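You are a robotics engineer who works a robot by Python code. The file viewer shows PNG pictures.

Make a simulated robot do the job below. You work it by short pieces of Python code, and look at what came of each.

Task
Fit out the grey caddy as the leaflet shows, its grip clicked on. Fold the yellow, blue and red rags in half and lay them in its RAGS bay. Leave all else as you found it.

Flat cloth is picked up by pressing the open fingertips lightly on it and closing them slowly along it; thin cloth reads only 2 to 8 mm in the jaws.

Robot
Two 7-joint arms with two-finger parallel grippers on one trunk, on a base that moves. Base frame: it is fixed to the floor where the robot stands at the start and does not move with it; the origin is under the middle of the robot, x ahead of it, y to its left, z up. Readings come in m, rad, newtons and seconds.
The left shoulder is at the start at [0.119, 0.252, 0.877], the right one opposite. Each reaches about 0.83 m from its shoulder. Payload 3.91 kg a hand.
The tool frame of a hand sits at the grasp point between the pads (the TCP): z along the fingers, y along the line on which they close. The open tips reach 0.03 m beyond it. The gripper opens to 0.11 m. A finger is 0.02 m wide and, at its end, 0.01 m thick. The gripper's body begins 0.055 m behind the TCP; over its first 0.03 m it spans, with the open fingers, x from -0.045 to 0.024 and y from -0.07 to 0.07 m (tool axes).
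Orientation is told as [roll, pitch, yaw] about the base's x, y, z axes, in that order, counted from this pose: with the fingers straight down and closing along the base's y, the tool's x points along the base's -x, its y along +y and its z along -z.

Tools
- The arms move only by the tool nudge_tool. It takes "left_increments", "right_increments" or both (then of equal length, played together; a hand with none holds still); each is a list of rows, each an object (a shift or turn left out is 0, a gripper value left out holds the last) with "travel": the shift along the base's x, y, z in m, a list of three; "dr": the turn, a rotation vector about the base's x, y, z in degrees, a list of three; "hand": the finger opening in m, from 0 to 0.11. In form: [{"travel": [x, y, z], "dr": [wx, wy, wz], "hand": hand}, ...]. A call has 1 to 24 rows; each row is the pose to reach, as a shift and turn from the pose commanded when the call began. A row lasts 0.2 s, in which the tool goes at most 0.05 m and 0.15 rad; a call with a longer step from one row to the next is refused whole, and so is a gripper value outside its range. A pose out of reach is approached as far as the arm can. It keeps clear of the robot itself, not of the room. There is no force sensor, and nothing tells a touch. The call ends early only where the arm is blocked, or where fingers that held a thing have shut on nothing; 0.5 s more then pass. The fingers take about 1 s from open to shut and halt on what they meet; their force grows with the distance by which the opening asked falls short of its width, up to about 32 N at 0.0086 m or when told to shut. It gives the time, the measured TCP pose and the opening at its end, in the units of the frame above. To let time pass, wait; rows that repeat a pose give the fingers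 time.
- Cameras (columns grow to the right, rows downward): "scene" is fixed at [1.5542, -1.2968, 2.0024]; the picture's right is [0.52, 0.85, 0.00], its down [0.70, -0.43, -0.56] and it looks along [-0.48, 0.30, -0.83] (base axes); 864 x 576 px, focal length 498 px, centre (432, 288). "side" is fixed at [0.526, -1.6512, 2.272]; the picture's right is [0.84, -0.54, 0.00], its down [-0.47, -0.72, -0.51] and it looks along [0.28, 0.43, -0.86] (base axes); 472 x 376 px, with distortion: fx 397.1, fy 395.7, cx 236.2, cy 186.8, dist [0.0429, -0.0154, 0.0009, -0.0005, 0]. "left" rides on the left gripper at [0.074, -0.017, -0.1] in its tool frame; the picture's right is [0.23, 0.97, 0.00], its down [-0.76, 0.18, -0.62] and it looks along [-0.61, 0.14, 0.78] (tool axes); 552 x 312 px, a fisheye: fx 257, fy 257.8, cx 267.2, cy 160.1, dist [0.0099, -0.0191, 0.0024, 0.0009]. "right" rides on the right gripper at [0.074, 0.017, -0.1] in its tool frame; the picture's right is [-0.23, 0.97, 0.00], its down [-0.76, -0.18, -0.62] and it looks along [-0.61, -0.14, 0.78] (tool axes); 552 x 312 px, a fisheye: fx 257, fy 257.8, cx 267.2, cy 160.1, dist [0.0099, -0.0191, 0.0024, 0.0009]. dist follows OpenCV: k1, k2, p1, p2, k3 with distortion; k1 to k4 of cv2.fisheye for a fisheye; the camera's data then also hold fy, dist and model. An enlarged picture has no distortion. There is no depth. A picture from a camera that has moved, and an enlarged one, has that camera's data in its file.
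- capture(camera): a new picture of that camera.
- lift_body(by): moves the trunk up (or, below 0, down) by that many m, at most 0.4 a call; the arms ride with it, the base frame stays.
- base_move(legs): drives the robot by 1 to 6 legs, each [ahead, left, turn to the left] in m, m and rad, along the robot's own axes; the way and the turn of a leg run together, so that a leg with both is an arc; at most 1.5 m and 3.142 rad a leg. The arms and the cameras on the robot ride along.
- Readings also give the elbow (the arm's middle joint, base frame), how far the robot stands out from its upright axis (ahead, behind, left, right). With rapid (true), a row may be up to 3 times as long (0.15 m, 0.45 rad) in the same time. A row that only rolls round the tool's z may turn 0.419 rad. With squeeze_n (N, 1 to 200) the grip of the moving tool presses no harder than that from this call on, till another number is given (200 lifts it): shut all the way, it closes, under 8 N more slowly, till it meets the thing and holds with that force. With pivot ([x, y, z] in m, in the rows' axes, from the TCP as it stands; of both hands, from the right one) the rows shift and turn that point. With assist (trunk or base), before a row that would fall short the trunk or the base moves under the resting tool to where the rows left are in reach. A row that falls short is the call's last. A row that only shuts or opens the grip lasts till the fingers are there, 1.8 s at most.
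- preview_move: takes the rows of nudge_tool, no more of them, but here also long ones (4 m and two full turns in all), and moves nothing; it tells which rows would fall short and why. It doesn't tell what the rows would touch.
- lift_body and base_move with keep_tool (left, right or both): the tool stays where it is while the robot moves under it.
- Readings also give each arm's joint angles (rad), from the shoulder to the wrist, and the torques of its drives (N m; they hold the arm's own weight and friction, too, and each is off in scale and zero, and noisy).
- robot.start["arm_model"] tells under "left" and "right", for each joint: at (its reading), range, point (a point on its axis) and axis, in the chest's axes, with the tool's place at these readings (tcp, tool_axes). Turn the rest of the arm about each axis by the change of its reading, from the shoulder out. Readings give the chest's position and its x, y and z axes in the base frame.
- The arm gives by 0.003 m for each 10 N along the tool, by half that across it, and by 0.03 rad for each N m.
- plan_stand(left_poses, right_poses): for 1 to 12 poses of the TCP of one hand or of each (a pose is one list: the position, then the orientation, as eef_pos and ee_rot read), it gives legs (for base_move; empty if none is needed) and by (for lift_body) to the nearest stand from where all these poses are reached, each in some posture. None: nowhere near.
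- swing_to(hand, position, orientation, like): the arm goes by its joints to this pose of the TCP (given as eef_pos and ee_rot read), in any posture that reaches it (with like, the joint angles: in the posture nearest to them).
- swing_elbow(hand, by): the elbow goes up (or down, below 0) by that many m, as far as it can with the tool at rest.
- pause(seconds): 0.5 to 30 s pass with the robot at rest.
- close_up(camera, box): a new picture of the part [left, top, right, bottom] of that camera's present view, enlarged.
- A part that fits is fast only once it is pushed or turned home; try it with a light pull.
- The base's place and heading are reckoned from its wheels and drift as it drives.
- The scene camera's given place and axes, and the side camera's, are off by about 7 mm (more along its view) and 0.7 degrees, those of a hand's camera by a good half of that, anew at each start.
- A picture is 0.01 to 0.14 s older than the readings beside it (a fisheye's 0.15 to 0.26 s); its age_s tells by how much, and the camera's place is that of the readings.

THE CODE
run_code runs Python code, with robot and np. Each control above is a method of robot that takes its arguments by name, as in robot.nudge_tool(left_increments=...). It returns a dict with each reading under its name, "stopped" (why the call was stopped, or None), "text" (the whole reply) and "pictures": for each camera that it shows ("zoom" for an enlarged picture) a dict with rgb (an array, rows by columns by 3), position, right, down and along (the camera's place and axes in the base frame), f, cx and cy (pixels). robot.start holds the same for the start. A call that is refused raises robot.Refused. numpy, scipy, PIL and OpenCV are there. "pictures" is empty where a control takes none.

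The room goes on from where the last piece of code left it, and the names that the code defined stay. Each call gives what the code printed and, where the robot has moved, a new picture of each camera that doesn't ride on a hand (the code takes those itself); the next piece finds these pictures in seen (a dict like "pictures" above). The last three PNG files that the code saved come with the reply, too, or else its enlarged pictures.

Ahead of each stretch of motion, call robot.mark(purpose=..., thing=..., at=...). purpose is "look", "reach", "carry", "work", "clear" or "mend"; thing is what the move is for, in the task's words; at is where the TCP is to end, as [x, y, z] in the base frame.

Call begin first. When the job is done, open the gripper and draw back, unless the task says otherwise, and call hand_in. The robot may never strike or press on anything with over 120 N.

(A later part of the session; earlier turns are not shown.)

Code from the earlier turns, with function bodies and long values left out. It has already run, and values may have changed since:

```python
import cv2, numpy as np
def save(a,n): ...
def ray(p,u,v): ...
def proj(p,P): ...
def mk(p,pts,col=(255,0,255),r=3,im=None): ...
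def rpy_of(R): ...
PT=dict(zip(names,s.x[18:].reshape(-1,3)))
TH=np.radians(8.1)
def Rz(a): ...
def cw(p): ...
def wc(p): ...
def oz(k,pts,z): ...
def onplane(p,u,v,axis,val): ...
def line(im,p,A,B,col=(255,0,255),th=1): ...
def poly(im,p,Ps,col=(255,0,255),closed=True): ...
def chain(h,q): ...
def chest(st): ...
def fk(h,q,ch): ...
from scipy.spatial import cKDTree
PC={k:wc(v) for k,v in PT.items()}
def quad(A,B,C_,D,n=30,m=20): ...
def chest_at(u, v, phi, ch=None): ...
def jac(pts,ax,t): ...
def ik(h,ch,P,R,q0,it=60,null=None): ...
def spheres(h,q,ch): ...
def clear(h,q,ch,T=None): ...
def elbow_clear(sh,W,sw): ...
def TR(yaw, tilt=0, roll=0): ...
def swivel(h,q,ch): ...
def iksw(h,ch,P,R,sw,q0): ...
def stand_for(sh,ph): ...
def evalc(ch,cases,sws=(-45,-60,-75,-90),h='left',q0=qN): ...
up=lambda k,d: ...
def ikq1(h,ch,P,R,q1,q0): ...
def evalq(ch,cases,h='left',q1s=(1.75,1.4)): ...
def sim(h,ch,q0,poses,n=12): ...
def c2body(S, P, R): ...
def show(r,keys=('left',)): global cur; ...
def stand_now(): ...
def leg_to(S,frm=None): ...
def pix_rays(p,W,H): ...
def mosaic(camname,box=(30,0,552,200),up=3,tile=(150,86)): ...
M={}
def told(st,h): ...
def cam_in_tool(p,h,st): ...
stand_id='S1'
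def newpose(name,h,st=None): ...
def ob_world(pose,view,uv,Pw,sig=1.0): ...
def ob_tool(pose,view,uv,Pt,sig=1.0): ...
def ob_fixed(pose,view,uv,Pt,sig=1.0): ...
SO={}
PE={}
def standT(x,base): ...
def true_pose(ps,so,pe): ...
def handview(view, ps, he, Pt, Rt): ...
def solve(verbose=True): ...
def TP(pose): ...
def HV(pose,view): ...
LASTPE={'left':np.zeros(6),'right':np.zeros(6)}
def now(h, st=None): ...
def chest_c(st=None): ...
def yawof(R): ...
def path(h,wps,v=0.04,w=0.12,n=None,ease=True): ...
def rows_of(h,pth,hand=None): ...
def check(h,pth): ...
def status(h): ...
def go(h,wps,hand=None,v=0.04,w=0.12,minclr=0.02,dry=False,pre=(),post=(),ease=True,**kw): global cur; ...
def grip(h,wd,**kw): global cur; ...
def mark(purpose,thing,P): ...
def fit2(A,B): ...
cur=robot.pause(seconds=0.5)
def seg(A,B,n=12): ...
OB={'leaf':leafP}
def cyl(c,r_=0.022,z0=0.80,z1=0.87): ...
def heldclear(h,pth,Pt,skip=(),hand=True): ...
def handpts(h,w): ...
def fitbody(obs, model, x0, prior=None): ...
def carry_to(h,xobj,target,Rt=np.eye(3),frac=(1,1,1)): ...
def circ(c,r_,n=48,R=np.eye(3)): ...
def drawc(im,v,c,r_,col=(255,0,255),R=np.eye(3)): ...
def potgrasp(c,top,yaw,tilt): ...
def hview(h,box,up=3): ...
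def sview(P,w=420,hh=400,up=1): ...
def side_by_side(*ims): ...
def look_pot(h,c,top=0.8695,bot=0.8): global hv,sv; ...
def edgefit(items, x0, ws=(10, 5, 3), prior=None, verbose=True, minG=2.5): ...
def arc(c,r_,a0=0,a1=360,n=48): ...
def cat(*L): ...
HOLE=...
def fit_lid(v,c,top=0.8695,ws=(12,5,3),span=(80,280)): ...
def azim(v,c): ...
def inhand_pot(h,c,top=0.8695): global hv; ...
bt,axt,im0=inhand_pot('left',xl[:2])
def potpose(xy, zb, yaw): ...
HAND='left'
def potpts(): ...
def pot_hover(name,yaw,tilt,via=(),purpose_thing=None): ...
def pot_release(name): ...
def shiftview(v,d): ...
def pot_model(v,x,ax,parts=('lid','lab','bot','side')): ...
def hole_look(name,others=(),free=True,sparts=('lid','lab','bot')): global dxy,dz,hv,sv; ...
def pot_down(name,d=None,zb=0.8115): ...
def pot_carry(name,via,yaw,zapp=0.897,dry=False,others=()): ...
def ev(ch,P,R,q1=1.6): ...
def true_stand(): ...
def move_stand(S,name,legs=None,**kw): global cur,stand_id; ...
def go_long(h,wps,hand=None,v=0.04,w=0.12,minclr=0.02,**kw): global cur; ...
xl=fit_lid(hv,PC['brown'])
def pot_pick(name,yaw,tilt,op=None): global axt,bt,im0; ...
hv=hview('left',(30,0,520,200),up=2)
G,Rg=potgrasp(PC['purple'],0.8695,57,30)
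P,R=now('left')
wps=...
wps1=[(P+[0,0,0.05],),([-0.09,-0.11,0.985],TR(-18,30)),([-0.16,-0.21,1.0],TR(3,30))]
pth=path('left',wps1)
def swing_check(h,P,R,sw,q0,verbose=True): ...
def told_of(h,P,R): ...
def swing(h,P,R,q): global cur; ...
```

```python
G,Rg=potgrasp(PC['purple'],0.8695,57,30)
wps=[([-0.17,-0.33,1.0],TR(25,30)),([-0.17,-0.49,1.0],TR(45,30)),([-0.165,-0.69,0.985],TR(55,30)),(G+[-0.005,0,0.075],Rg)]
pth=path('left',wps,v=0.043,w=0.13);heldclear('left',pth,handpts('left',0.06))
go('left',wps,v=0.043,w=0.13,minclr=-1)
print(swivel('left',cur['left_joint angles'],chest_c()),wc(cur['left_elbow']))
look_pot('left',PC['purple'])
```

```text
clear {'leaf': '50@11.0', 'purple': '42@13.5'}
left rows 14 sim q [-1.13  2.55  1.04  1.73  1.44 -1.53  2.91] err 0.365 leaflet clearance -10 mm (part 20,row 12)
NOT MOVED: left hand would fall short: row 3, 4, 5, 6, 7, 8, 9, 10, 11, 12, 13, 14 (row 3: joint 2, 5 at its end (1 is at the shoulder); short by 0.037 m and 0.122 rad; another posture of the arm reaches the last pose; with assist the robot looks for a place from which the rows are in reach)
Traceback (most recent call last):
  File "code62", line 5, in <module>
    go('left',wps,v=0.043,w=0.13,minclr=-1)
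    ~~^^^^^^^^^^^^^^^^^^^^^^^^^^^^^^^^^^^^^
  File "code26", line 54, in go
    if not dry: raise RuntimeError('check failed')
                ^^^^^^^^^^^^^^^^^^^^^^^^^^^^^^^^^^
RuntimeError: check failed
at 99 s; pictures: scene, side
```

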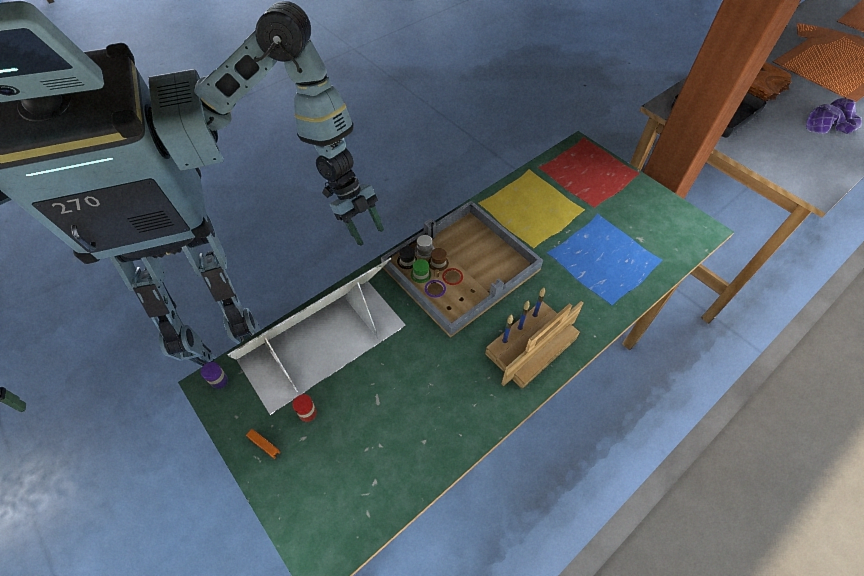

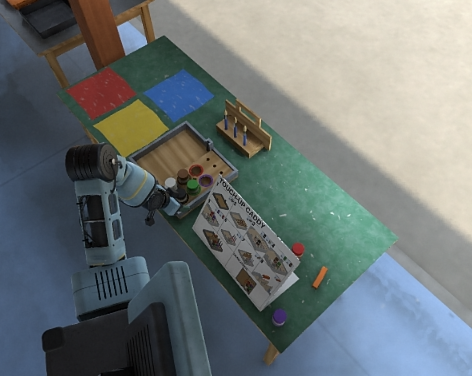

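```python
for Pq,y,sw in(([-0.16,-0.21,1.0],3,-70),([-0.19,-0.26,1.02],15,-65),([-0.19,-0.2,1.03],10,-65),([-0.19,-0.36,1.04],35,-75)):
    swing_check('left',Pq,TR(y,30),sw,[1.7,2.0,-2,2.2,1.0,-0.8,1.4])
q=np.array(cur['left_joint angles']);P,R=now('left')
for sw in range(-15,-90,-6):
    q,e=iksw('left',chest_c(),P,R,sw,q);print(sw,q.round(2),round(e,4),fk('left',q,chest_c())[0][3].round(2))
```

```text
[ 1.46  2.13 -1.73  2.22  1.05 -0.73  0.77] e0.0000 [([-0.16, -0.21, 1.0], 84), ([-0.17, -0.22, 1.01], 94), ([-0.17, -0.23, 1.01], 104), ([-0.18, -0.23, 1.01], 113), ([-0.19, -0.23, 1.01], 119), ([-0.19, -0.23, 1.01], 122), ([-0.19, -0.23, 1.01], 122), ([-0.19, -0.23, 1.0], 117), ([-0.19, -0.22, 1.0], 109), ([-0.17, -0.22, 1.0], 97), ([-0.16, -0.21, 1.0], 83)]
[ 1.21  2.12 -1.53  2.46  0.82 -0.89  1.36] e0.0000 [([-0.16, -0.21, 1.0], 84), ([-0.17, -0.23, 1.0], 99), ([-0.19, -0.25, 1.0], 113), ([-0.21, -0.27, 1.0], 124), ([-0.22, -0.28, 1.0], 135), ([-0.23, -0.28, 1.0], 143), ([-0.23, -0.28, 1.0], 147), ([-0.23, -0.28, 1.0], 144), ([-0.22, -0.27, 1.0], 137), ([-0.21, -0.27, 1.01], 124), ([-0.19, -0.26, 1.02], 111)]
[ 1.29  2.25 -1.59  2.31  1.06 -0.72  0.93] e0.0000 [([-0.16, -0.21, 1.0], 84), ([-0.17, -0.22, 1.01], 95), ([-0.17, -0.23, 1.02], 107), ([-0.18, -0.24, 1.02], 118), ([-0.19, -0.24, 1.02], 127), ([-0.2, -0.24, 1.02], 134), ([-0.2, -0.23, 1.02], 138), ([-0.21, -0.23, 1.02], 138), ([-0.2, -0.22, 1.02], 135), ([-0.2, -0.21, 1.03], 129), ([-0.19, -0.2, 1.03], 121)]
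[ 0.41  1.73 -0.52  2.49  0.97 -1.47  1.98] e0.0276 [([-0.16, -0.21, 1.0], 84), ([-0.18, -0.27, 0.98], 92), ([-0.2, -0.31, 0.97], 106), ([-0.22, -0.34, 0.97], 121), ([-0.24, -0.36, 0.97], 137), ([-0.25, -0.37, 0.97], 149), ([-0.25, -0.37, 0.97], 150), ([-0.24, -0.37, 0.98], 139), ([-0.22, -0.37, 0.99], 121), ([-0.19, -0.36, 1.01], 102), ([-0.17, -0.36, 1.04], 86)]
-15 [ 0.05  2.31 -1.06  2.22  2.67  0.28 -0.36] 0.0 [-0.36 -0.21  1.46]
-21 [ 0.13  2.29 -1.08  2.22  2.84  0.26 -0.56] 0.0002 [-0.37 -0.2   1.45]
-27 [ 0.13  2.29 -1.09  2.22  2.84  0.26 -0.56] 0.0007 [-0.37 -0.2   1.45]
-33 [ 0.13  2.28 -1.09  2.22  2.84  0.25 -0.57] 0.0012 [-0.37 -0.2   1.45]
-39 [ 0.14  2.28 -1.09  2.22  2.84  0.25 -0.57] 0.0017 [-0.37 -0.2   1.45]
-45 [ 0.14  2.28 -1.09  2.22  2.84  0.25 -0.57] 0.0021 [-0.37 -0.2   1.45]
-51 [ 0.15  2.28 -1.1   2.22  2.84  0.25 -0.57] 0.0026 [-0.37 -0.2   1.45]
-57 [ 0.15  2.28 -1.1   2.21  2.84  0.25 -0.58] 0.0031 [-0.37 -0.2   1.45]
-63 [ 0.16  2.28 -1.1   2.21  2.84  0.25 -0.58] 0.0036 [-0.37 -0.2   1.45]
-69 [ 0.16  2.28 -1.11  2.21  2.84  0.25 -0.58] 0.0041 [-0.37 -0.2   1.45]
-75 [ 0.17  2.27 -1.11  2.21  2.84  0.24 -0.58] 0.0046 [-0.38 -0.2   1.45]
-81 [ 0.17  2.27 -1.11  2.21  2.84  0.24 -0.59] 0.005 [-0.38 -0.2   1.45]
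-87 [ 0.18  2.27 -1.11  2.21  2.84  0.24 -0.59] 0.0055 [-0.38 -0.2   1.45]
at 99 s; pictures: none, as the robot has not moved
```

```python
Pq=[-0.15,-0.24,1.02];q=swing_check('left',Pq,TR(10,30),-78,[1.7,2.0,-2,2.2,1.0,-0.8,1.4])
mark('mend','arm posture on the way to the purple paint pot',Pq)
swing('left',Pq,TR(10,30),q)
wps=[([-0.135,-0.34,1.015],TR(30,30)),([-0.135,-0.49,1.01],TR(45,30)),([-0.15,-0.70,0.995],TR(55,30)),(G+[0,0,0.045],Rg)]
pth=path('left',wps,v=0.043,w=0.13);heldclear('left',pth,handpts('left',0.06));mark('reach','purple paint pot',G)
go('left',wps,v=0.043,w=0.13,minclr=0.012)
look_pot('left',PC['purple']);xl=fit_lid(hv,PC['purple'],ws=(20,8,3));print(xl,PC['purple'])
```

```text
[ 1.59  2.07 -1.73  2.3   0.98 -0.97  0.99] e0.0000 [([-0.16, -0.21, 1.0], 84), ([-0.17, -0.23, 1.01], 96), ([-0.18, -0.24, 1.01], 108), ([-0.19, -0.25, 1.01], 115), ([-0.2, -0.26, 1.01], 120), ([-0.2, -0.26, 1.01], 123), ([-0.2, -0.26, 1.0], 122), ([-0.2, -0.26, 1.0], 118), ([-0.19, -0.25, 1.0], 109), ([-0.17, -0.25, 1.01], 95), ([-0.15, -0.24, 1.02], 79)]
left at [-0.1502 -0.2405  1.0199] [  0.13 -29.84  10.  ] w 0.0601 q [ 1.51  2.07 -1.67  2.3   0.98 -0.94  1.02] elbow z 1.277 clr 80@20 t 102.8 stopped None
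clear {'leaf': '37@7.5', 'purple': '14@14.5'}
left rows 15 sim q [ 1.43  0.25 -1.68  1.5   1.04 -1.84  2.67] err 0.000 leaflet clearance 39 mm (part 20,row 7)
left at [-0.1353 -0.7308  0.9129] [  0.38 -30.45  56.88] w 0.0601 q [ 1.57  0.22 -1.87  1.5   1.2  -1.72  2.74] elbow z 1.182 clr 52@19 t 106.3 stopped None
fit [-0.1304 -0.7217] n [48] inl 48 med 0.05 mm
[-0.1304 -0.7217] [-0.1299 -0.7235  0.8694]
at 106 s; pictures: scene, side, m.png
```

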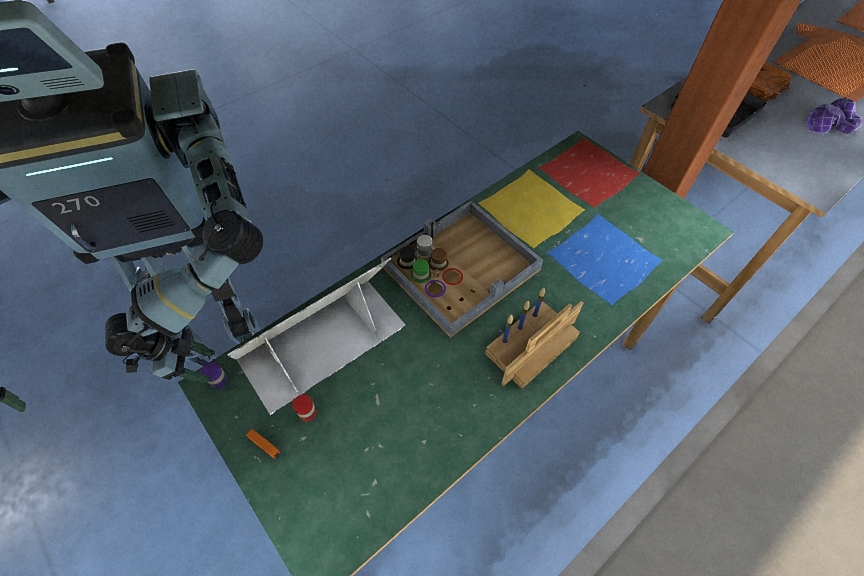

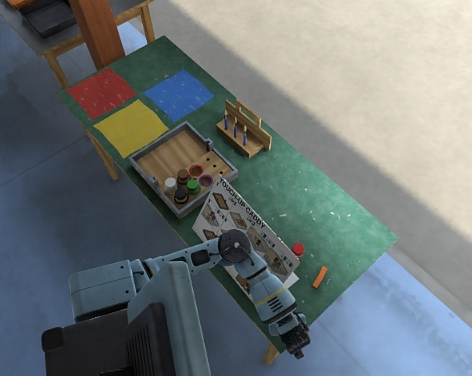

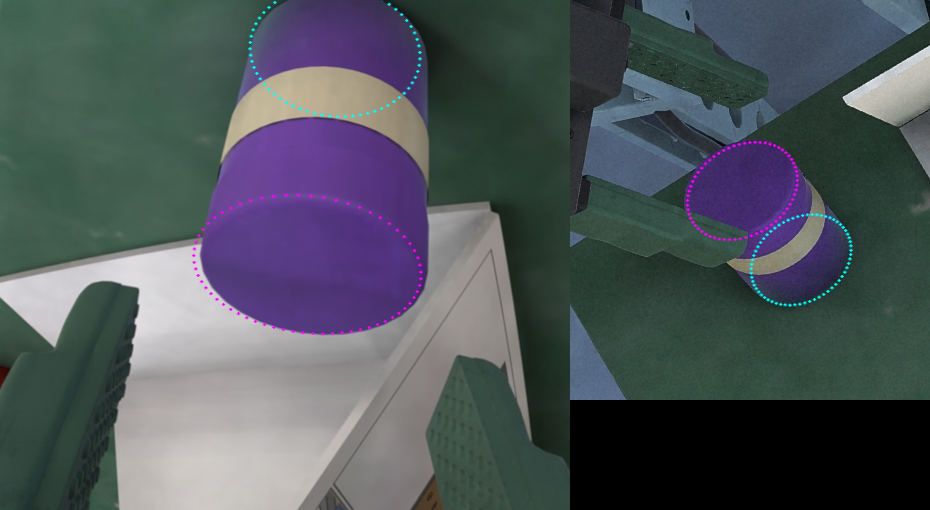

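```python
pot_pick('purple',57,30)
S3=stand_for((-0.24,-0.235),-20);print(S3)
P,R=now('left');wps=[(P+[-0.003,-0.005,0.04],),potpose([-0.14,-0.73],0.95,52),potpose([-0.12,-0.66],1.07,32),potpose([-0.085,-0.52],1.105,5)]
pth=path('left',wps);heldclear('left',pth,potpts());heldclear('left',pth,handpts('left',0.044))
mark('carry','purple paint pot',potpose(HOLE['purple'],0.814,-70)[0])
go('left',wps,minclr=0.012)
move_stand(S3,'S3');status('left')
M['s3']=hview('left',(30,0,520,200),up=2);im=M['s3']['rgb'].copy();save(mk(M['s3'],[PT[k] for k in('b1t','b2t','b3t','b3h','dR','dRb','hR','hL','dL')]),'m.png')
print(proj(M['s3'],[PT[k] for k in('b1t','b2t','b3t','b3h','dR','dRb','hR','hL','dL')]))
P,R=now('left');b=P+R@bt;sv=sview(b+[0,0,.035],420,400);im=sv['rgb'].copy();drawc(im,sv,b,0.022);drawc(im,sv,b+[0,0,.0695],0.022);save(im,'a.png')
```

```text
clear {'leaf': '32@0.5'}
left rows 4 sim q [ 1.5   0.2  -1.91  1.42  1.14 -1.64  2.73] err 0.000 leaflet clearance 35 mm (part 19,row 3)
left at [-0.1347 -0.7291  0.8679] [ -0.07 -30.05  57.17] w 0.044 q [ 1.49  0.2  -1.9   1.42  1.13 -1.65  2.73] elbow z 1.155 clr 35@19 t 108.5 stopped None
fit [-0.1295 -0.7213] n [55] inl 51 med 0.06 mm
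pot bottom in tool [ 0.0259 -0.0001  0.0635] lid centre in tool [-0.0039 -0.0002  0.012 ]
(np.float64(-0.34028446542985713), np.float64(-0.46667223828816384), np.float64(-0.3490658503988659))
clear {'leaf': '37@0.0'}
clear {'leaf': '36@0.0'}
left rows 13 sim q [ 2.05  1.17 -1.62  2.27  1.28 -1.66  1.53] err 0.000 leaflet clearance 44 mm (part 19,row 0)
left at [-0.0945 -0.5207  1.1729] [ -0.64 -29.67   5.2 ] w 0.044 q [ 2.26  1.16 -1.84  2.27  1.33 -1.57  1.55] elbow z 1.320 clr 110@20 t 111.6 stopped None
legs [[0.167 0.282 0.034]] stand [-0.344 -0.473 -0.347] stopped None
left at [ 0.1525 -0.3064  1.1757] [ -0.52 -30.02   7.14] w 0.044 q [ 2.26  1.15 -1.84  2.27  1.33 -1.58  1.55] elbow z 1.320 clr 138@16 t 114.7 stopped None
[[815.9777 232.2815]
 [772.956  209.9433]
 [720.7521 185.6438]
 [697.9113  73.6631]
 [585.1171 144.0491]
 [584.5297  71.1033]
 [652.6533 220.7653]
 [768.9011 266.163 ]
 [801.2971 236.0374]]
at 115 s; pictures: scene, side, m.png, a.png
```

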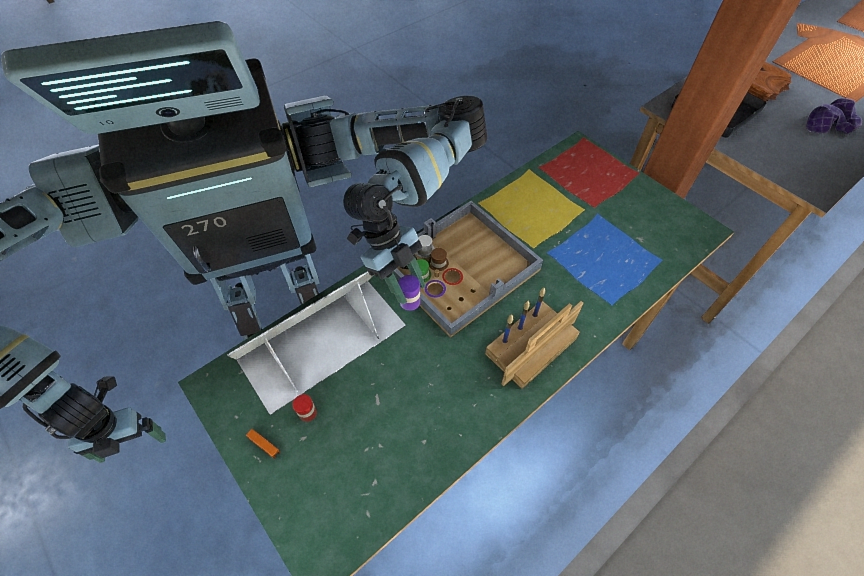

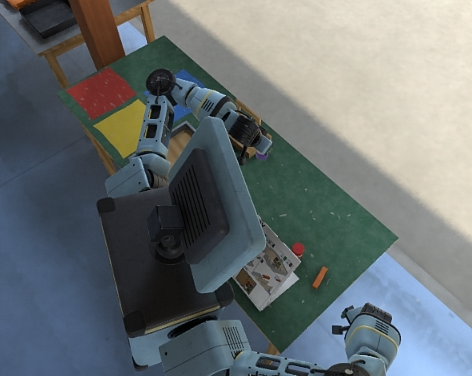

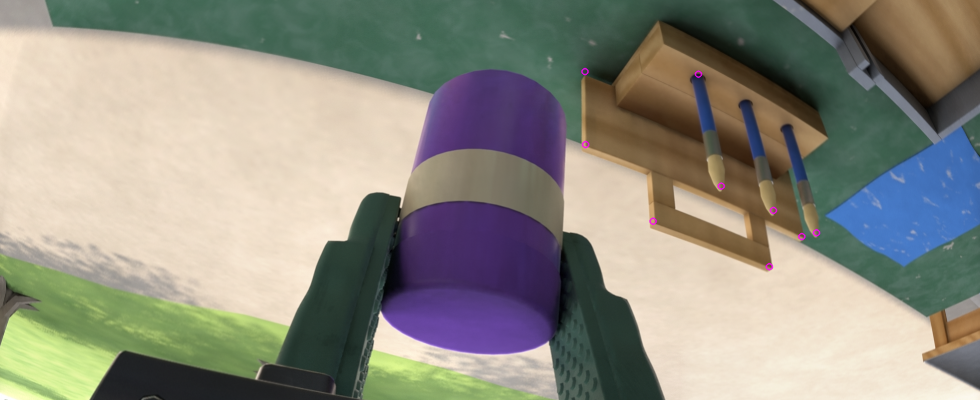

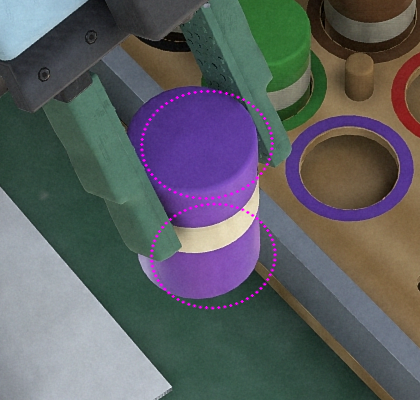

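```python
m=M['s3']['raw'];ax=R@axt
xp=edgefit([(sv,lambda y:pot_model(sv,y,ax))],b+[-0.005,-0.002,0],ws=(12,6,3),prior=np.array([.01,.01,.001]))
ob_fixed('S3_0',sv,proj(sv,cw(xp))[0],bt,.7)
for n,uv in[('b1t',(814,236)),('b2t',(771,213)),('b3t',(718,191)),('b3h',(697.5,78)),('bFR',(828,216)),('bFL',(904,266))]: ob_world('S3_0',m,uv,PT[n],1.5)
ob_world('S3_0',m,(938,141),cw([.156,.179,.849]),1.5)
solve();LASTPE['left']=np.zeros(6);status('left')
wps=[potpose([0.125,-0.2],1.03,-22),potpose([0.06,-0.135],0.94,-58),potpose(HOLE['purple'],0.893,-70),potpose(HOLE['purple'],0.85,-70)]
pth=path('left',wps);heldclear('left',pth,potpts());heldclear('left',pth,handpts('left',0.044))
E=potpose(HOLE['purple'],0.814,-70);X=E[0]+handpts(HAND,0.052)@E[1].T;print('at the end',{k:int(1000*cKDTree(v).query(X)[0].min()) for k,v in OB.items() if cKDTree(v).query(X)[0].min()<0.04})
go('left',wps);hole_look('purple',('red',))
```

```text
fit [ 0.1545 -0.3071  1.1049] n [74] inl 74 med 0.14 mm
HE {'left': array([-0.0019, -0.    ,  0.0034, -0.0023, -0.0042, -0.0038]), 'right': array([-0.,  0.,  0.,  0.,  0.,  0.])}
SO [-0.009  -0.0042  0.0031 -0.0315]
PE S3_0 [-0.     -0.      0.0007 -0.0022 -0.0007 -0.0002]
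f S3_0 [0.6]
w S3_0 [1.3 1.8 1.5 1.  3.  2.1 5.5]
left at [ 0.1463 -0.3075  1.1742] [ -0.52 -30.02   6.71] w 0.044 q [ 2.26  1.15 -1.84  2.27  1.33 -1.58  1.55] elbow z 1.320 clr 136@16 t 114.7 stopped None
clear {'walls': '21@13.5', 'knob': '16@13.5', 'green': '19@13.0', 'brown': '47@13.0'}
clear {'walls': '50@13.5', 'knob': '40@13.5', 'green': '12@13.5', 'brown': '52@13.5'}
at the end {'walls': 21, 'knob': 23, 'green': 4, 'brown': 32}
left rows 14 sim q [ 2.08  2.11 -2.33  2.12  1.6  -0.92 -0.94] err 0.000 leaflet clearance 67 mm (part 18,row 6)
left at [ 0.0232 -0.1157  0.9179] [ -0.11 -29.97 -70.18] w 0.044 q [ 2.08  2.11 -2.33  2.12  1.6  -0.92 -0.93] elbow z 1.180 clr 116@20 t 118.5 stopped None
fit [ 0.0012 -0.0005 -0.0013] n [19] inl 21 med 0.24 mm
fit [ 0.0246 -0.1209  0.8527] n [75, 23] inl 88 med 0.15 mm
arm error [-0.0012  0.0005  0.0013] pot bottom [ 0.0246 -0.1209  0.8527] slip [-0.0004  0.0032  0.0015] to move [ 0.001  -0.0041]
at 119 s; pictures: scene, side, m.png
```

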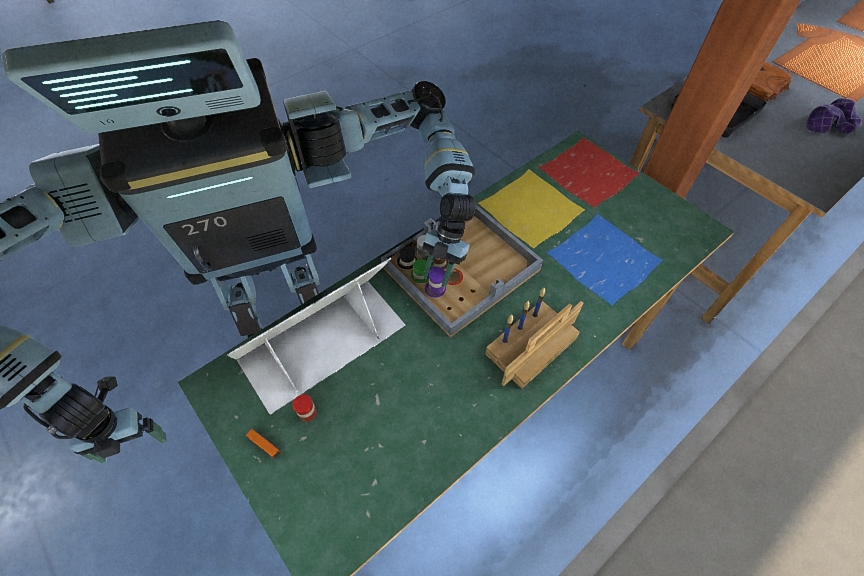

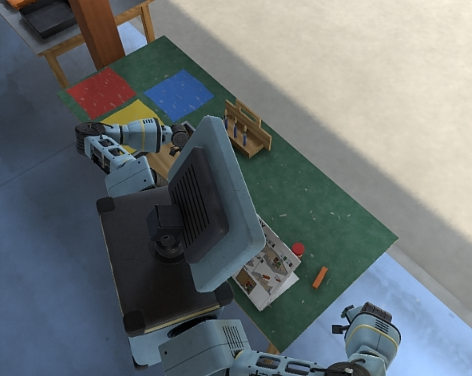

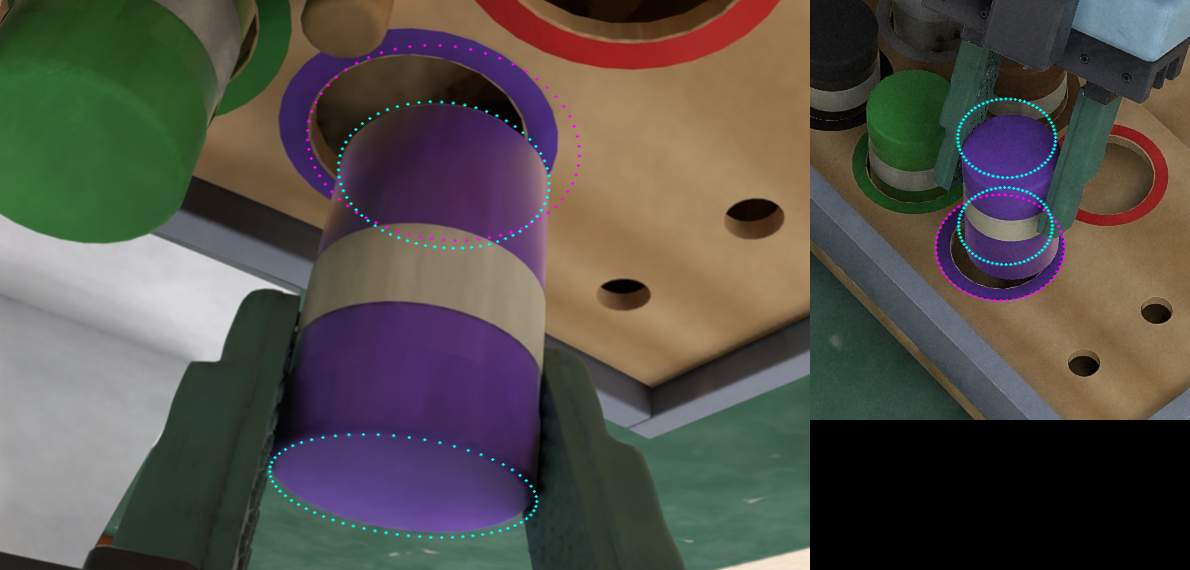

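```python
newpose('S3_1','left');m=hv['raw']
for uv,p_,s_ in[((623.5,294),[.0993,-.137,.84],.5),((754,218.5),[.0993,-.092,.84],.5),((651,416),[.145,-.168,.849],.8),((649,438),[.156,-.179,.849],.8)]: ob_world('S3_1',m,uv,cw(p_),s_)
xp=edgefit([(sv,lambda y:pot_model(sv,y,now('left')[1]@axt))],[0.0256+.006,-0.125-.002,0.85],ws=(10,6,3),prior=np.array([.01,.01,.001]))
ob_fixed('S3_1',sv,proj(sv,cw(xp))[0],bt,.5)
solve();LASTPE['left']=PE['S3_1'];status('left');hole_look('purple',('red',))
```

```text
fit [ 0.0311 -0.1231  0.8505] n [78] inl 61 med 0.16 mm
HE {'left': array([-0.002 , -0.0002,  0.0034, -0.0028, -0.0042, -0.0049]), 'right': array([ 0.,  0., -0., -0.,  0., -0.])}
SO [-0.0062 -0.0033  0.0043 -0.0321]
PE S3_1 [ 0.0021  0.0006  0.0006 -0.0005 -0.0008  0.0023]
w S3_1 [0.4 0.6 0.8 0.8]
f S3_1 [0.4]
left at [ 0.0285 -0.1152  0.9197] [ -0.08 -30.01 -70.1 ] w 0.044 q [ 2.08  2.11 -2.33  2.12  1.6  -0.92 -0.93] elbow z 1.180 clr 118@20 t 118.5 stopped None
fit [-0.0008  0.0015  0.0026] n [53] inl 55 med 0.06 mm
fit [ 0.0314 -0.123   0.8505] n [70, 78] inl 117 med 0.18 mm
arm error [ 0.0008 -0.0015 -0.0026] pot bottom [ 0.0314 -0.123   0.8505] slip [-0.0009  0.0026  0.0014] to move [-0.0058 -0.002 ]
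at 119 s; pictures: m.png
```

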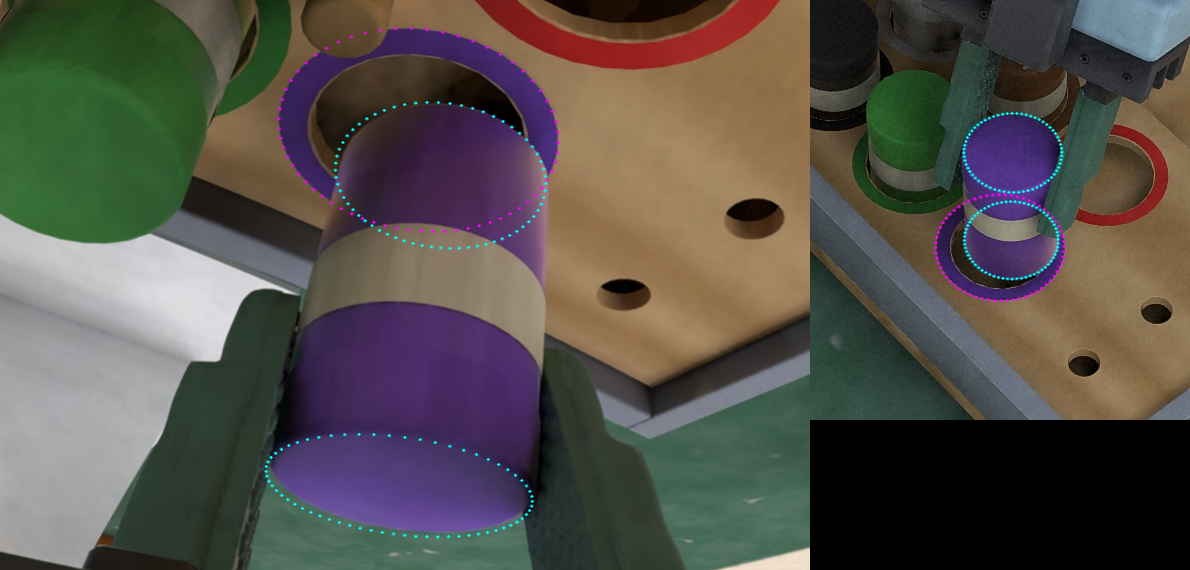

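```python
assert pot_down('purple',(-0.0058,-0.0016),0.8155)
mark('clear','purple paint pot',now(HAND)[0]+[0,0,0.05]);grip(HAND,0.051);OB['purple']=cyl(HOLE['purple'],0.022,0.84,0.884)
LASTPE['left']=np.zeros(6)
G,Rg=potgrasp(PC['red'],0.8695,-165,22);P,R=now('left')
wps=[(P+[0,0,0.05],),([0.13,-0.19,0.965],TR(-95,26)),([0.19,-0.36,0.965],TR(-130,22)),([0.14,-0.55,0.945],TR(-160,22)),(G+[0,0,0.045],Rg)]
pth=path('left',wps);heldclear('left',pth[2:],handpts('left',0.064));mark('reach','red paint pot',G)
go('left',wps,hand=lambda s:None if s<0.15 else 0.064)
look_pot('left',PC['red']);xl=fit_lid(hv,PC['red'],ws=(25,10,3));print(xl,PC['red'])
```

```text
left rows 5 sim q [ 2.12  2.08 -2.47  2.07  1.57 -0.82 -0.96] err 0.000 leaflet clearance 115 mm (part 20,row 0)
left at [ 0.0234 -0.1165  0.8844] [ -0.08 -30.13 -70.16] w 0.044 q [ 2.01  2.03 -2.43  2.07  1.62 -0.74 -0.97] elbow z 1.194 clr 117@14 t 120.0 stopped None
short by [ 0.0007  0.0003 -0.0003] [0.64, -5.2, 5.57, 2.43, 0.56, 0.51, -0.04]
left at [ 0.0236 -0.1165  0.8844] [ -0.08 -30.13 -70.16] w 0.0508 q [ 2.01  2.03 -2.43  2.07  1.62 -0.74 -0.97] elbow z 1.194 clr 116@14 t 120.7 stopped None
clear {'leaf': '53@15.5', 'red': '16@15.5', 'walls': '46@0.0', 'knob': '47@0.0', 'green': '15@0.0', 'brown': '58@0.0', 'purple': '5@0.0'}
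left rows 18 sim q [ 1.71  0.21 -2.07  1.23  2.15 -1.11 -1.73] err 0.000 leaflet clearance 54 mm (part 20,row 17)
left at [ 0.0957 -0.5928  0.9144] [  -0.29  -21.89 -164.93] w 0.0638 q [ 1.66  0.23 -1.96  1.23  2.05 -1.18 -1.69] elbow z 1.209 clr 53@20 t 124.7 stopped None
fit [ 0.0826 -0.5925] n [48] inl 48 med 0.08 mm
[ 0.0826 -0.5925] [ 0.0901 -0.5941  0.8695]
at 125 s; pictures: scene, side, d.png, m.png
```

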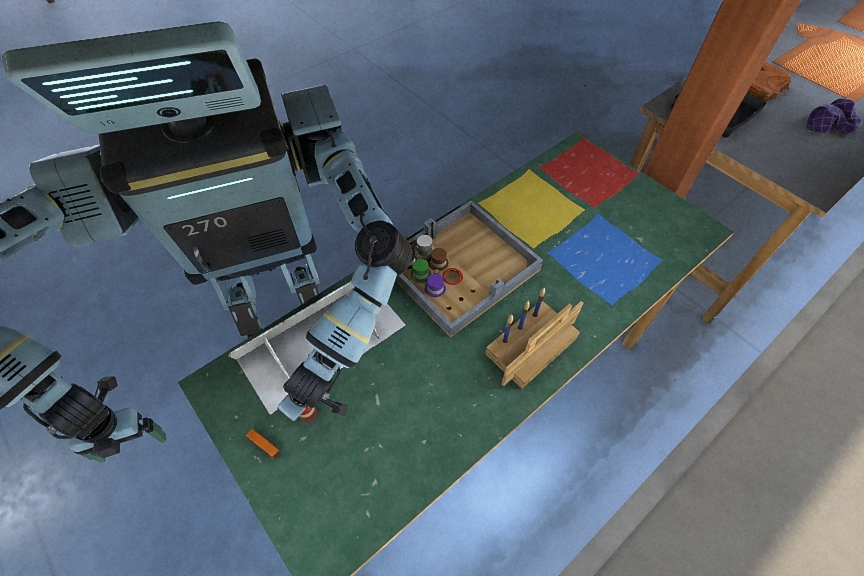

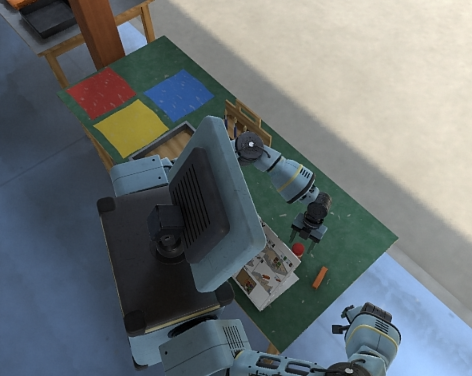

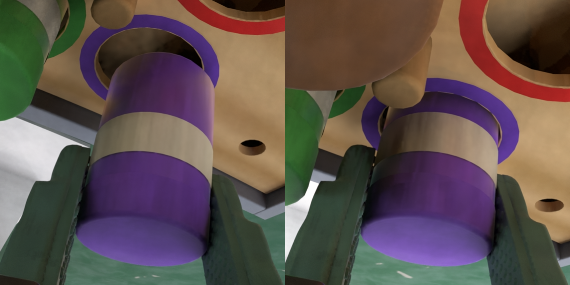

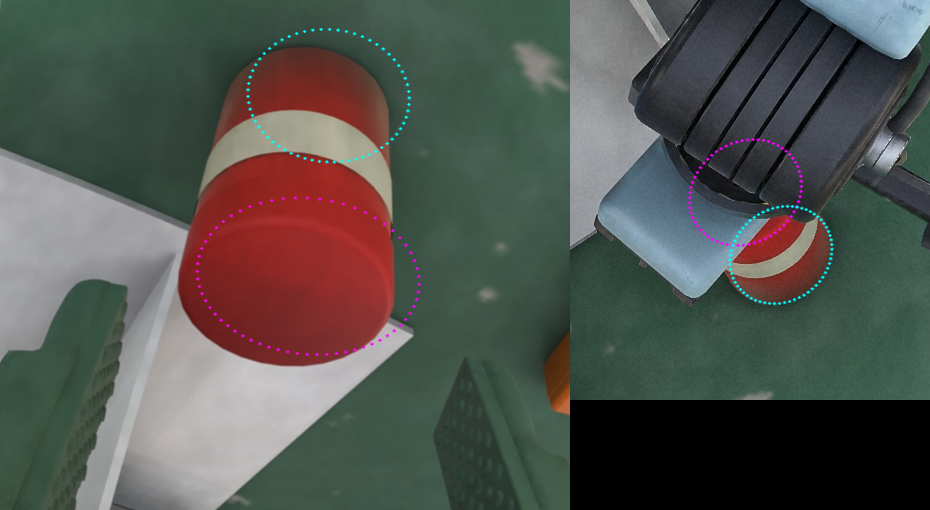

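```python
newpose('S3_2','left');m=hv['raw'];ob_world('S3_2',m,proj(hv,cw([*xl,0.8695]))[0],PT['red'],0.5);ob_world('S3_2',m,(414,334),PT['lbase']+[0,0,0.0015],1.5)
solve();LASTPE['left']=PE['S3_2'];status('left');hv=hview('left',(170,0,360,170));xl=fit_lid(hv,PC['red'])
pot_pick('red',-165,22)
LASTPE['left']=(PE['S3_1']+PE['S3_2'])/2
def hole_look2(name,others=()):
    global hv
    hole_look(name,others)
pot_carry('red',[([0.15,-0.54],0.87,-160),([0.185,-0.36],0.90,-145),([0.12,-0.15],0.915,-135)],-135,others=())
```

```text
HE {'left': array([-0.0018,  0.    ,  0.0035, -0.0021, -0.0049, -0.0036]), 'right': array([ 0.,  0.,  0.,  0., -0.,  0.])}
SO [-0.0022 -0.0064  0.0041 -0.026 ]
PE S3_2 [ 0.0019 -0.0008 -0.0007 -0.0017  0.      0.0004]
w S3_2 [0.3 2.5]
left at [ 0.1017 -0.5948  0.9135] [  -0.19  -21.93 -164.58] w 0.0638 q [ 1.66  0.23 -1.96  1.23  2.05 -1.18 -1.69] elbow z 1.209 clr 56@20 t 124.7 stopped None
fit [ 0.0898 -0.5943] n [48] inl 48 med 0.11 mm
clear {'leaf': '50@0.5'}
left rows 4 sim q [ 1.58  0.2  -1.98  1.16  2.02 -1.12 -1.74] err 0.000 leaflet clearance 46 mm (part 7,row 3)
left at [ 0.097  -0.5926  0.8695] [   0.32  -21.75 -164.81] w 0.044 q [ 1.58  0.21 -1.98  1.18  2.01 -1.12 -1.72] elbow z 1.183 clr 46@7 t 127.1 stopped None
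fit [ 0.089  -0.5942] n [72] inl 72 med 0.07 mm
pot bottom in tool [ 0.0182 -0.0009  0.0676] lid centre in tool [-0.0039 -0.0006  0.0123]
clear {'leaf': '44@0.0', 'knob': '16@19.5', 'green': '47@19.5', 'brown': '19@19.5', 'purple': '21@18.0'}
clear {'leaf': '51@0.0', 'knob': '46@19.5', 'brown': '17@19.5', 'purple': '18@19.5'}
at the end {'knob': 35, 'brown': 12, 'purple': 14}
left rows 20 sim q [ 1.92  1.82 -2.19  1.85  1.77 -1.3  -2.05] err 0.000 leaflet clearance 53 mm (part 20,row 0)
left at [ 0.0312 -0.0529  0.9178] [   0.32  -22.04 -135.38] w 0.044 q [ 1.89  1.82 -2.17  1.85  1.78 -1.29 -2.06] elbow z 1.224 clr 172@13 t 131.5 stopped None
fit [-0.0007 -0.0022 -0.0002] n [15] inl 18 med 0.23 mm
fit [ 0.0263 -0.0557  0.8487] n [80, 29] inl 92 med 0.14 mm
arm error [0.0007 0.0022 0.0002] pot bottom [ 0.0263 -0.0557  0.8487] slip [0.0008 0.0006 0.0001] to move [-0.0007 -0.0033]
at 132 s; pictures: scene, side, m.png
```

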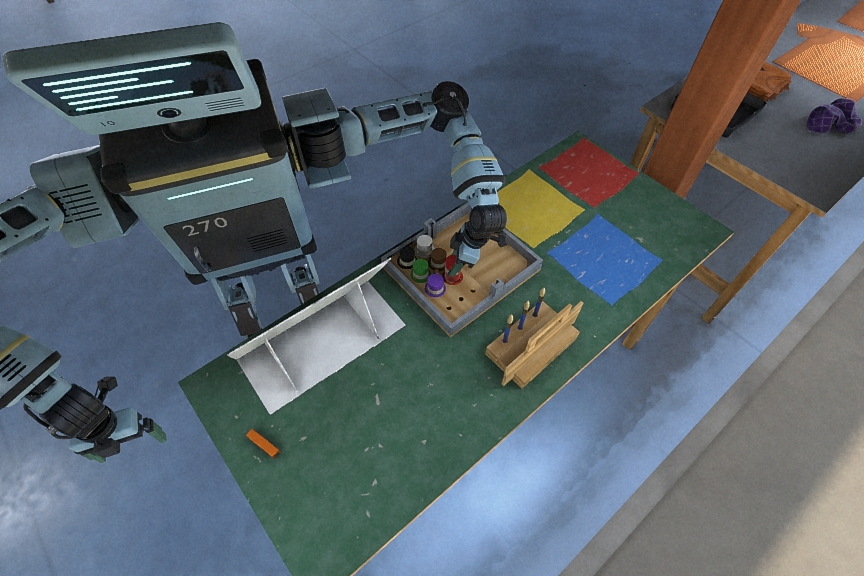

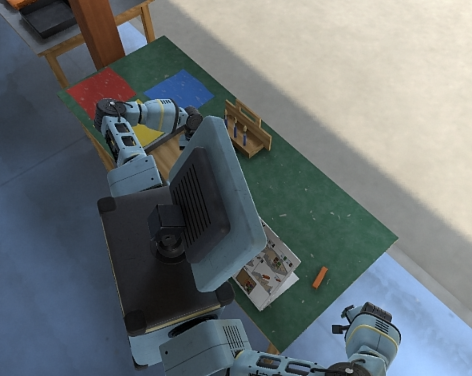

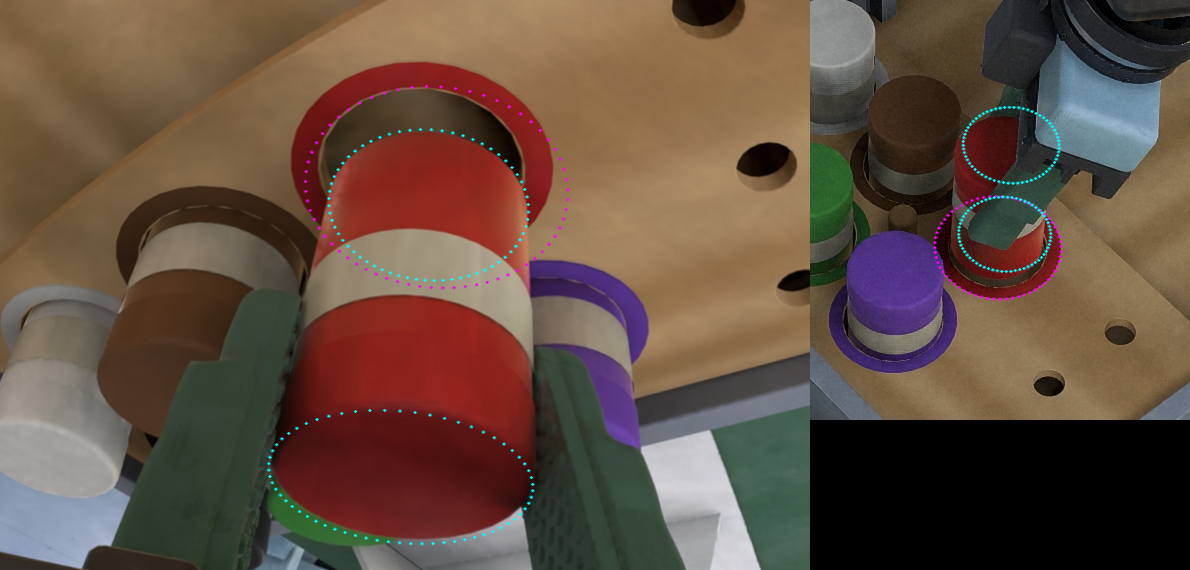

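```python
def coarse(items,x0,dims=(0,1),rng=0.009,step=0.0006):
    Gs=[]
    for v,_ in items:
        im=cv2.GaussianBlur(v['rgb'].astype(np.float32),(0,0),1.8);Gs.append((cv2.Sobel(im,cv2.CV_32F,1,0)/8,cv2.Sobel(im,cv2.CV_32F,0,1)/8))
    best=(-1,None);g=np.arange(-rng,rng+1e-9,step)
    for a_ in g:
        for b_ in g:
            x=np.array(x0,float);x[dims[0]]+=a_;x[dims[1]]+=b_;s=0
            for (v,fn),(gx,gy) in zip(items,Gs):
                A,B=fn(x);p=proj(v,cw(A));t=proj(v,cw(B))-p;t/=np.linalg.norm(t,axis=1)[:,None];H_,W_=gx.shape[:2]
                ok=(p[:,0]>0)&(p[:,1]>0)&(p[:,0]<W_-1)&(p[:,1]<H_-1);i=np.round(p[ok]).astype(int)
                s+=np.minimum(np.linalg.norm(gx[i[:,1],i[:,0]]*t[ok,1:2]-gy[i[:,1],i[:,0]]*t[ok,0:1],axis=1),6).sum()
            if s>best[0]:best=(s,x)
    return best[1]
BH={'b1':(0.0993,-0.047),'b2':(0.0993,-0.092),'b3':(0.0993,-0.137)}
c=HOLE['red'];hv=hview(HAND,(130,0,400,190));az=azim(hv,c)
def rings(x): return cat(arc([c[0]+x[0],c[1]+x[1],0.840+x[2]],0.0303,az-100,az+100),arc([c[0]+x[0],c[1]+x[1],0.840+x[2]],0.0239,az-80,az+80,24),*[arc([BH[o][0]+x[0],BH[o][1]+x[1],0.840+x[2]],0.008,n=20) for o in BH])
x=edgefit([(hv,rings)],coarse([(hv,rings)],[0,0,0]),ws=(6,3),prior=np.array([.01,.01,.002]))
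hv=shiftview(hv,-x);P,R=now(HAND);b=P+R@bt-x;ax=R@axt
xp=edgefit([(hv,lambda y:pot_model(hv,y,ax)),(sv,lambda y:pot_model(sv,y,ax))],b,ws=(8,5,3),prior=np.array([.001,.001,.001]))
dxy=np.array(c)-xp[:2];dz=xp[2];print('arm error',-x,'pot bottom',xp,'slip',xp-b,'to move',dxy);ims=[]
for v in(hv,sv):
    im=v['rgb'].copy();drawc(im,v,[*c,0.84],0.0303);drawc(im,v,xp,0.022,(0,255,255));drawc(im,v,xp+ax*0.0695,0.022,(0,255,255));ims.append(im)
save(side_by_side(*ims),'m.png')
```

```text
fit [-0.0021  0.0026 -0.0046] n [80] inl 78 med 0.13 mm
fit [ 0.0276 -0.0605  0.8531] n [80, 18] inl 91 med 0.12 mm
arm error [ 0.0021 -0.0026  0.0046] pot bottom [ 0.0276 -0.0605  0.8531] slip [0.0008 0.0006 0.0002] to move [-0.002   0.0015]
at 132 s; pictures: m.png
```

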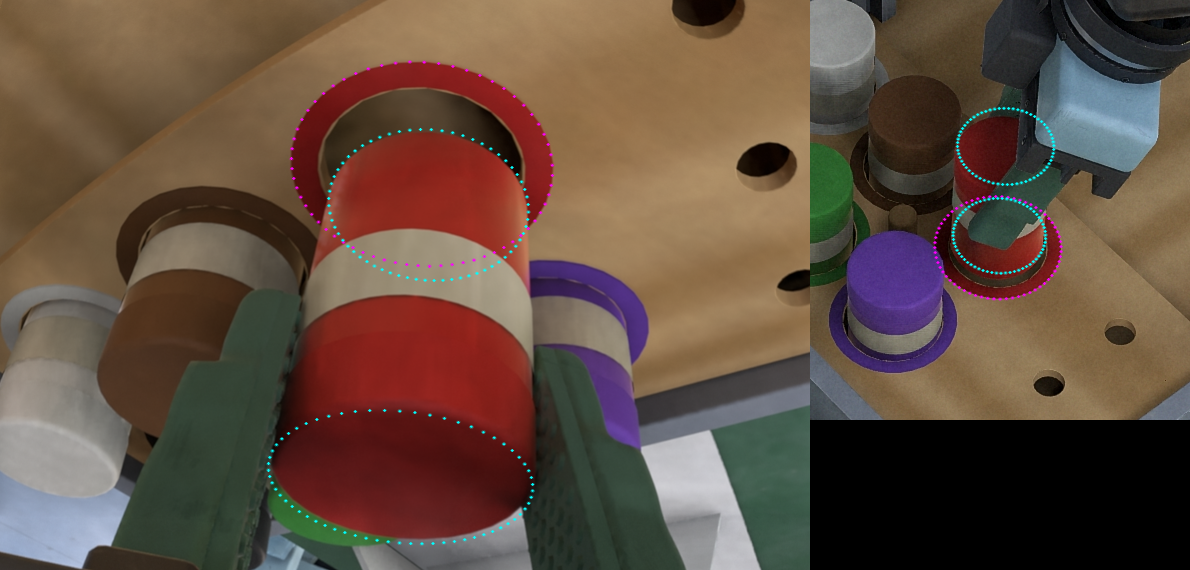

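```python
hv=hview(HAND,(130,0,400,190));P,R=now(HAND);b0=P+R@bt;ax=R@axt;sv=sview([*c,0.87],300,300,2)
def sm(y):
    az2=azim(sv,y);return cat(arc(y+ax*0.0685,0.022,az2+170,az2+300,24),arc(y+ax*0.001,0.022,az2-60,az2+60,24))
y=coarse([(sv,sm)],b0,rng=0.007);y=edgefit([(sv,sm)],y,ws=(6,3),prior=np.array([.01,.01,.0003]))
# x[:3] = arm error, x[3:] = slip in the hand
it=[(hv,lambda x:rings(-x[:3])),(hv,lambda x:pot_model(hv,b0+x[3:],ax)),(sv,lambda x:sm(b0+x[:3]+x[3:]))]
o1,d1=ray(sv,*proj(sv,cw(y))[0]);o2,d2=ray(hv,*proj(hv,cw(b0))[0]);print('scene only',y)
x=edgefit(it,np.r_[0.0015,-0.004,0.002,0,0,0],ws=(10,6,3),prior=np.array([.01,.01,.004,.001,.001,.001]))
xp=b0+x[:3]+x[3:];dxy=np.array(c)-xp[:2];dz=xp[2];print(xp,dxy);ims=[]
for v in(shiftview(hv,x[:3]),sv):
    im=v['rgb'].copy();drawc(im,v,[*c,0.84],0.0303);drawc(im,v,xp,0.022,(0,255,255));drawc(im,v,xp+ax*0.0695,0.022,(0,255,255));ims.append(im)
save(side_by_side(*ims),'m.png')
```

```text
fit [ 0.0274 -0.062   0.8484] n [46] inl 48 med 0.15 mm
scene only [ 0.0274 -0.062   0.8484]
fit [ 0.0014 -0.0047  0.0007  0.0013  0.0007  0.0004] n [63, 76, 44] inl 170 med 0.20 mm
[ 0.0274 -0.0625  0.8494] [-0.0018  0.0035]
at 132 s; pictures: m.png
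```

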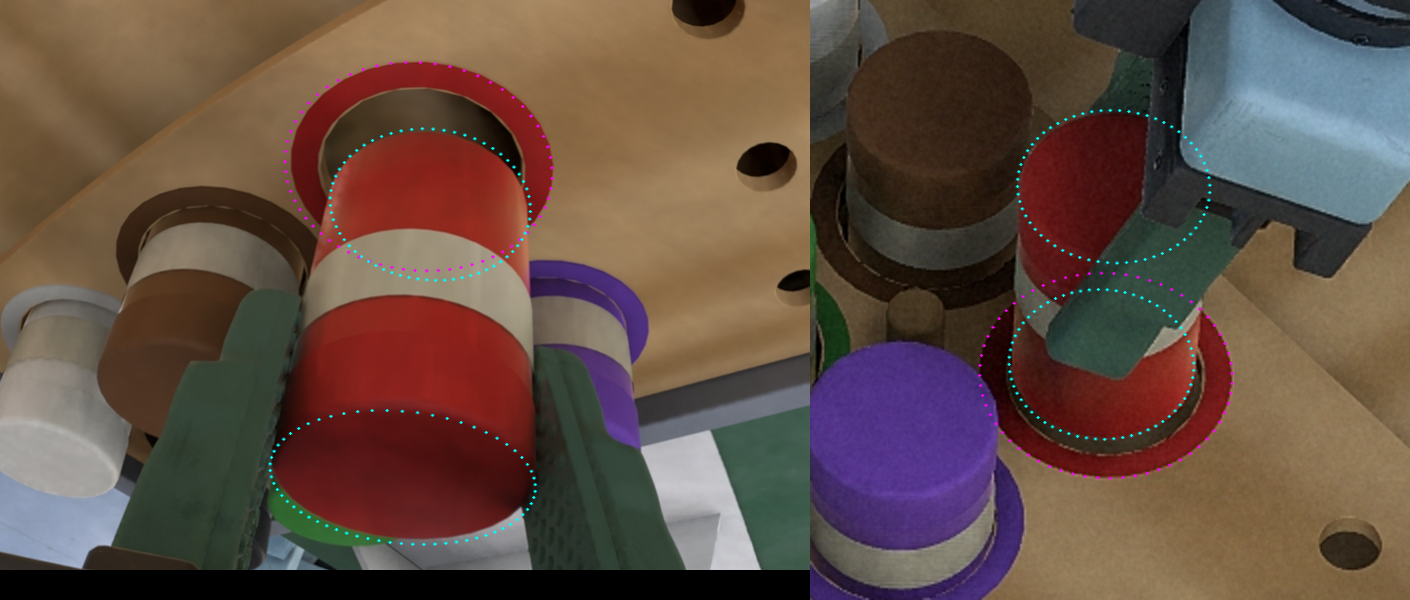

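```python
assert pot_down('red',(-0.0016,0.003),0.8145)
mark('clear','red paint pot',now(HAND)[0]+[0,0,0.05]);grip(HAND,0.052);OB['red']=cyl(HOLE['red'],0.022,0.84,0.884)
LASTPE['left']=PE['S3_1'].copy()
def brgrasp(c,yaw=-30,z=0.909,tilt=30):
    R=TR(yaw,tilt);return np.array([c[0],c[1],z])-R@[0,0,0.018],R
G,Rg=brgrasp(PC['b1t']);P,R=now('left');fw=Rz(np.radians(-30))@[1,0,0]
wps=[(P+[0,0,0.05],),([0.10,0.0,0.97],TR(-90,26)),([0.18,0.065,0.95],TR(-42,30)),(G-fw*0.04+[0,0,0.005],Rg)]
pth=path('left',wps);heldclear('left',pth[2:],handpts('left',0.04));mark('reach','first brush',G)
go('left',wps,hand=lambda s:None if s<0.2 else 0.036)
def br_model(v,c,z0,z1,r_=0.006,ax=np.array([0,0,1.]),n=14):
    d=wc(v['position'])-np.array([c[0],c[1],z0]);s=np.cross(ax,d);s/=np.linalg.norm(s);t=np.linspace(0,z1-z0,n)[:,None];A=np.vstack([np.array([c[0],c[1],z0])+t*ax+k*s*r_ for k in(-1,1)]);return A,A+ax*0.001
hv=hview('left',(130,0,420,200));sv=sview([0.27,0.0,0.90],400,500);ims=[]
for v in(hv,sv):
    im=v['rgb'].copy()
    for k in('b1','b2'):
        im=mk(v,cw(br_model(v,PC[k+'t'],0.84,0.92,n=6)[0]),r=1,im=im);im=mk(v,cw([PC[k+'t']]),im=im);drawc(im,v,PC[k+'h'],0.008)
    ims.append(im)
save(side_by_side(*ims),'m.png')
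```

```text
left rows 5 sim q [ 1.86  1.75 -2.27  1.78  1.8  -1.16 -2.11] err 0.000 leaflet clearance 176 mm (part 13,row 0)
left at [ 0.03   -0.0506  0.8852] [   0.15  -22.04 -135.26] w 0.044 q [ 1.77  1.74 -2.2   1.78  1.82 -1.15 -2.11] elbow z 1.231 clr 182@13 t 132.9 stopped None
short by [ 0.0004 -0.0008  0.0023] [2.5, -0.84, 4.97, 0.05, 0.33, 0.17, -0.11]
left at [ 0.0303 -0.0505  0.8827] [   0.03  -22.1  -135.15] w 0.0519 q [ 1.77  1.74 -2.2   1.78  1.82 -1.14 -2.11] elbow z 1.231 clr 183@13 t 133.4 stopped None
clear {'b1': '32@15.5', 'posts': '43@13.0', 'knob': '46@0.0', 'brown': '17@0.0', 'purple': '24@0.0', 'red': '2@0.0'}
left rows 18 sim q [ 1.86  1.65 -2.19  1.33  2.12 -0.66 -0.8 ] err 0.000 leaflet clearance 175 mm (part 13,row 1)
left at [0.2243 0.054  0.93  ] [ -0.   -30.03 -29.92] w 0.0359 q [ 1.74  1.65 -2.07  1.34  2.13 -0.65 -0.8 ] elbow z 1.234 clr 238@1 t 137.5 stopped None
at 137 s; pictures: scene, side, d.png, m.png
```

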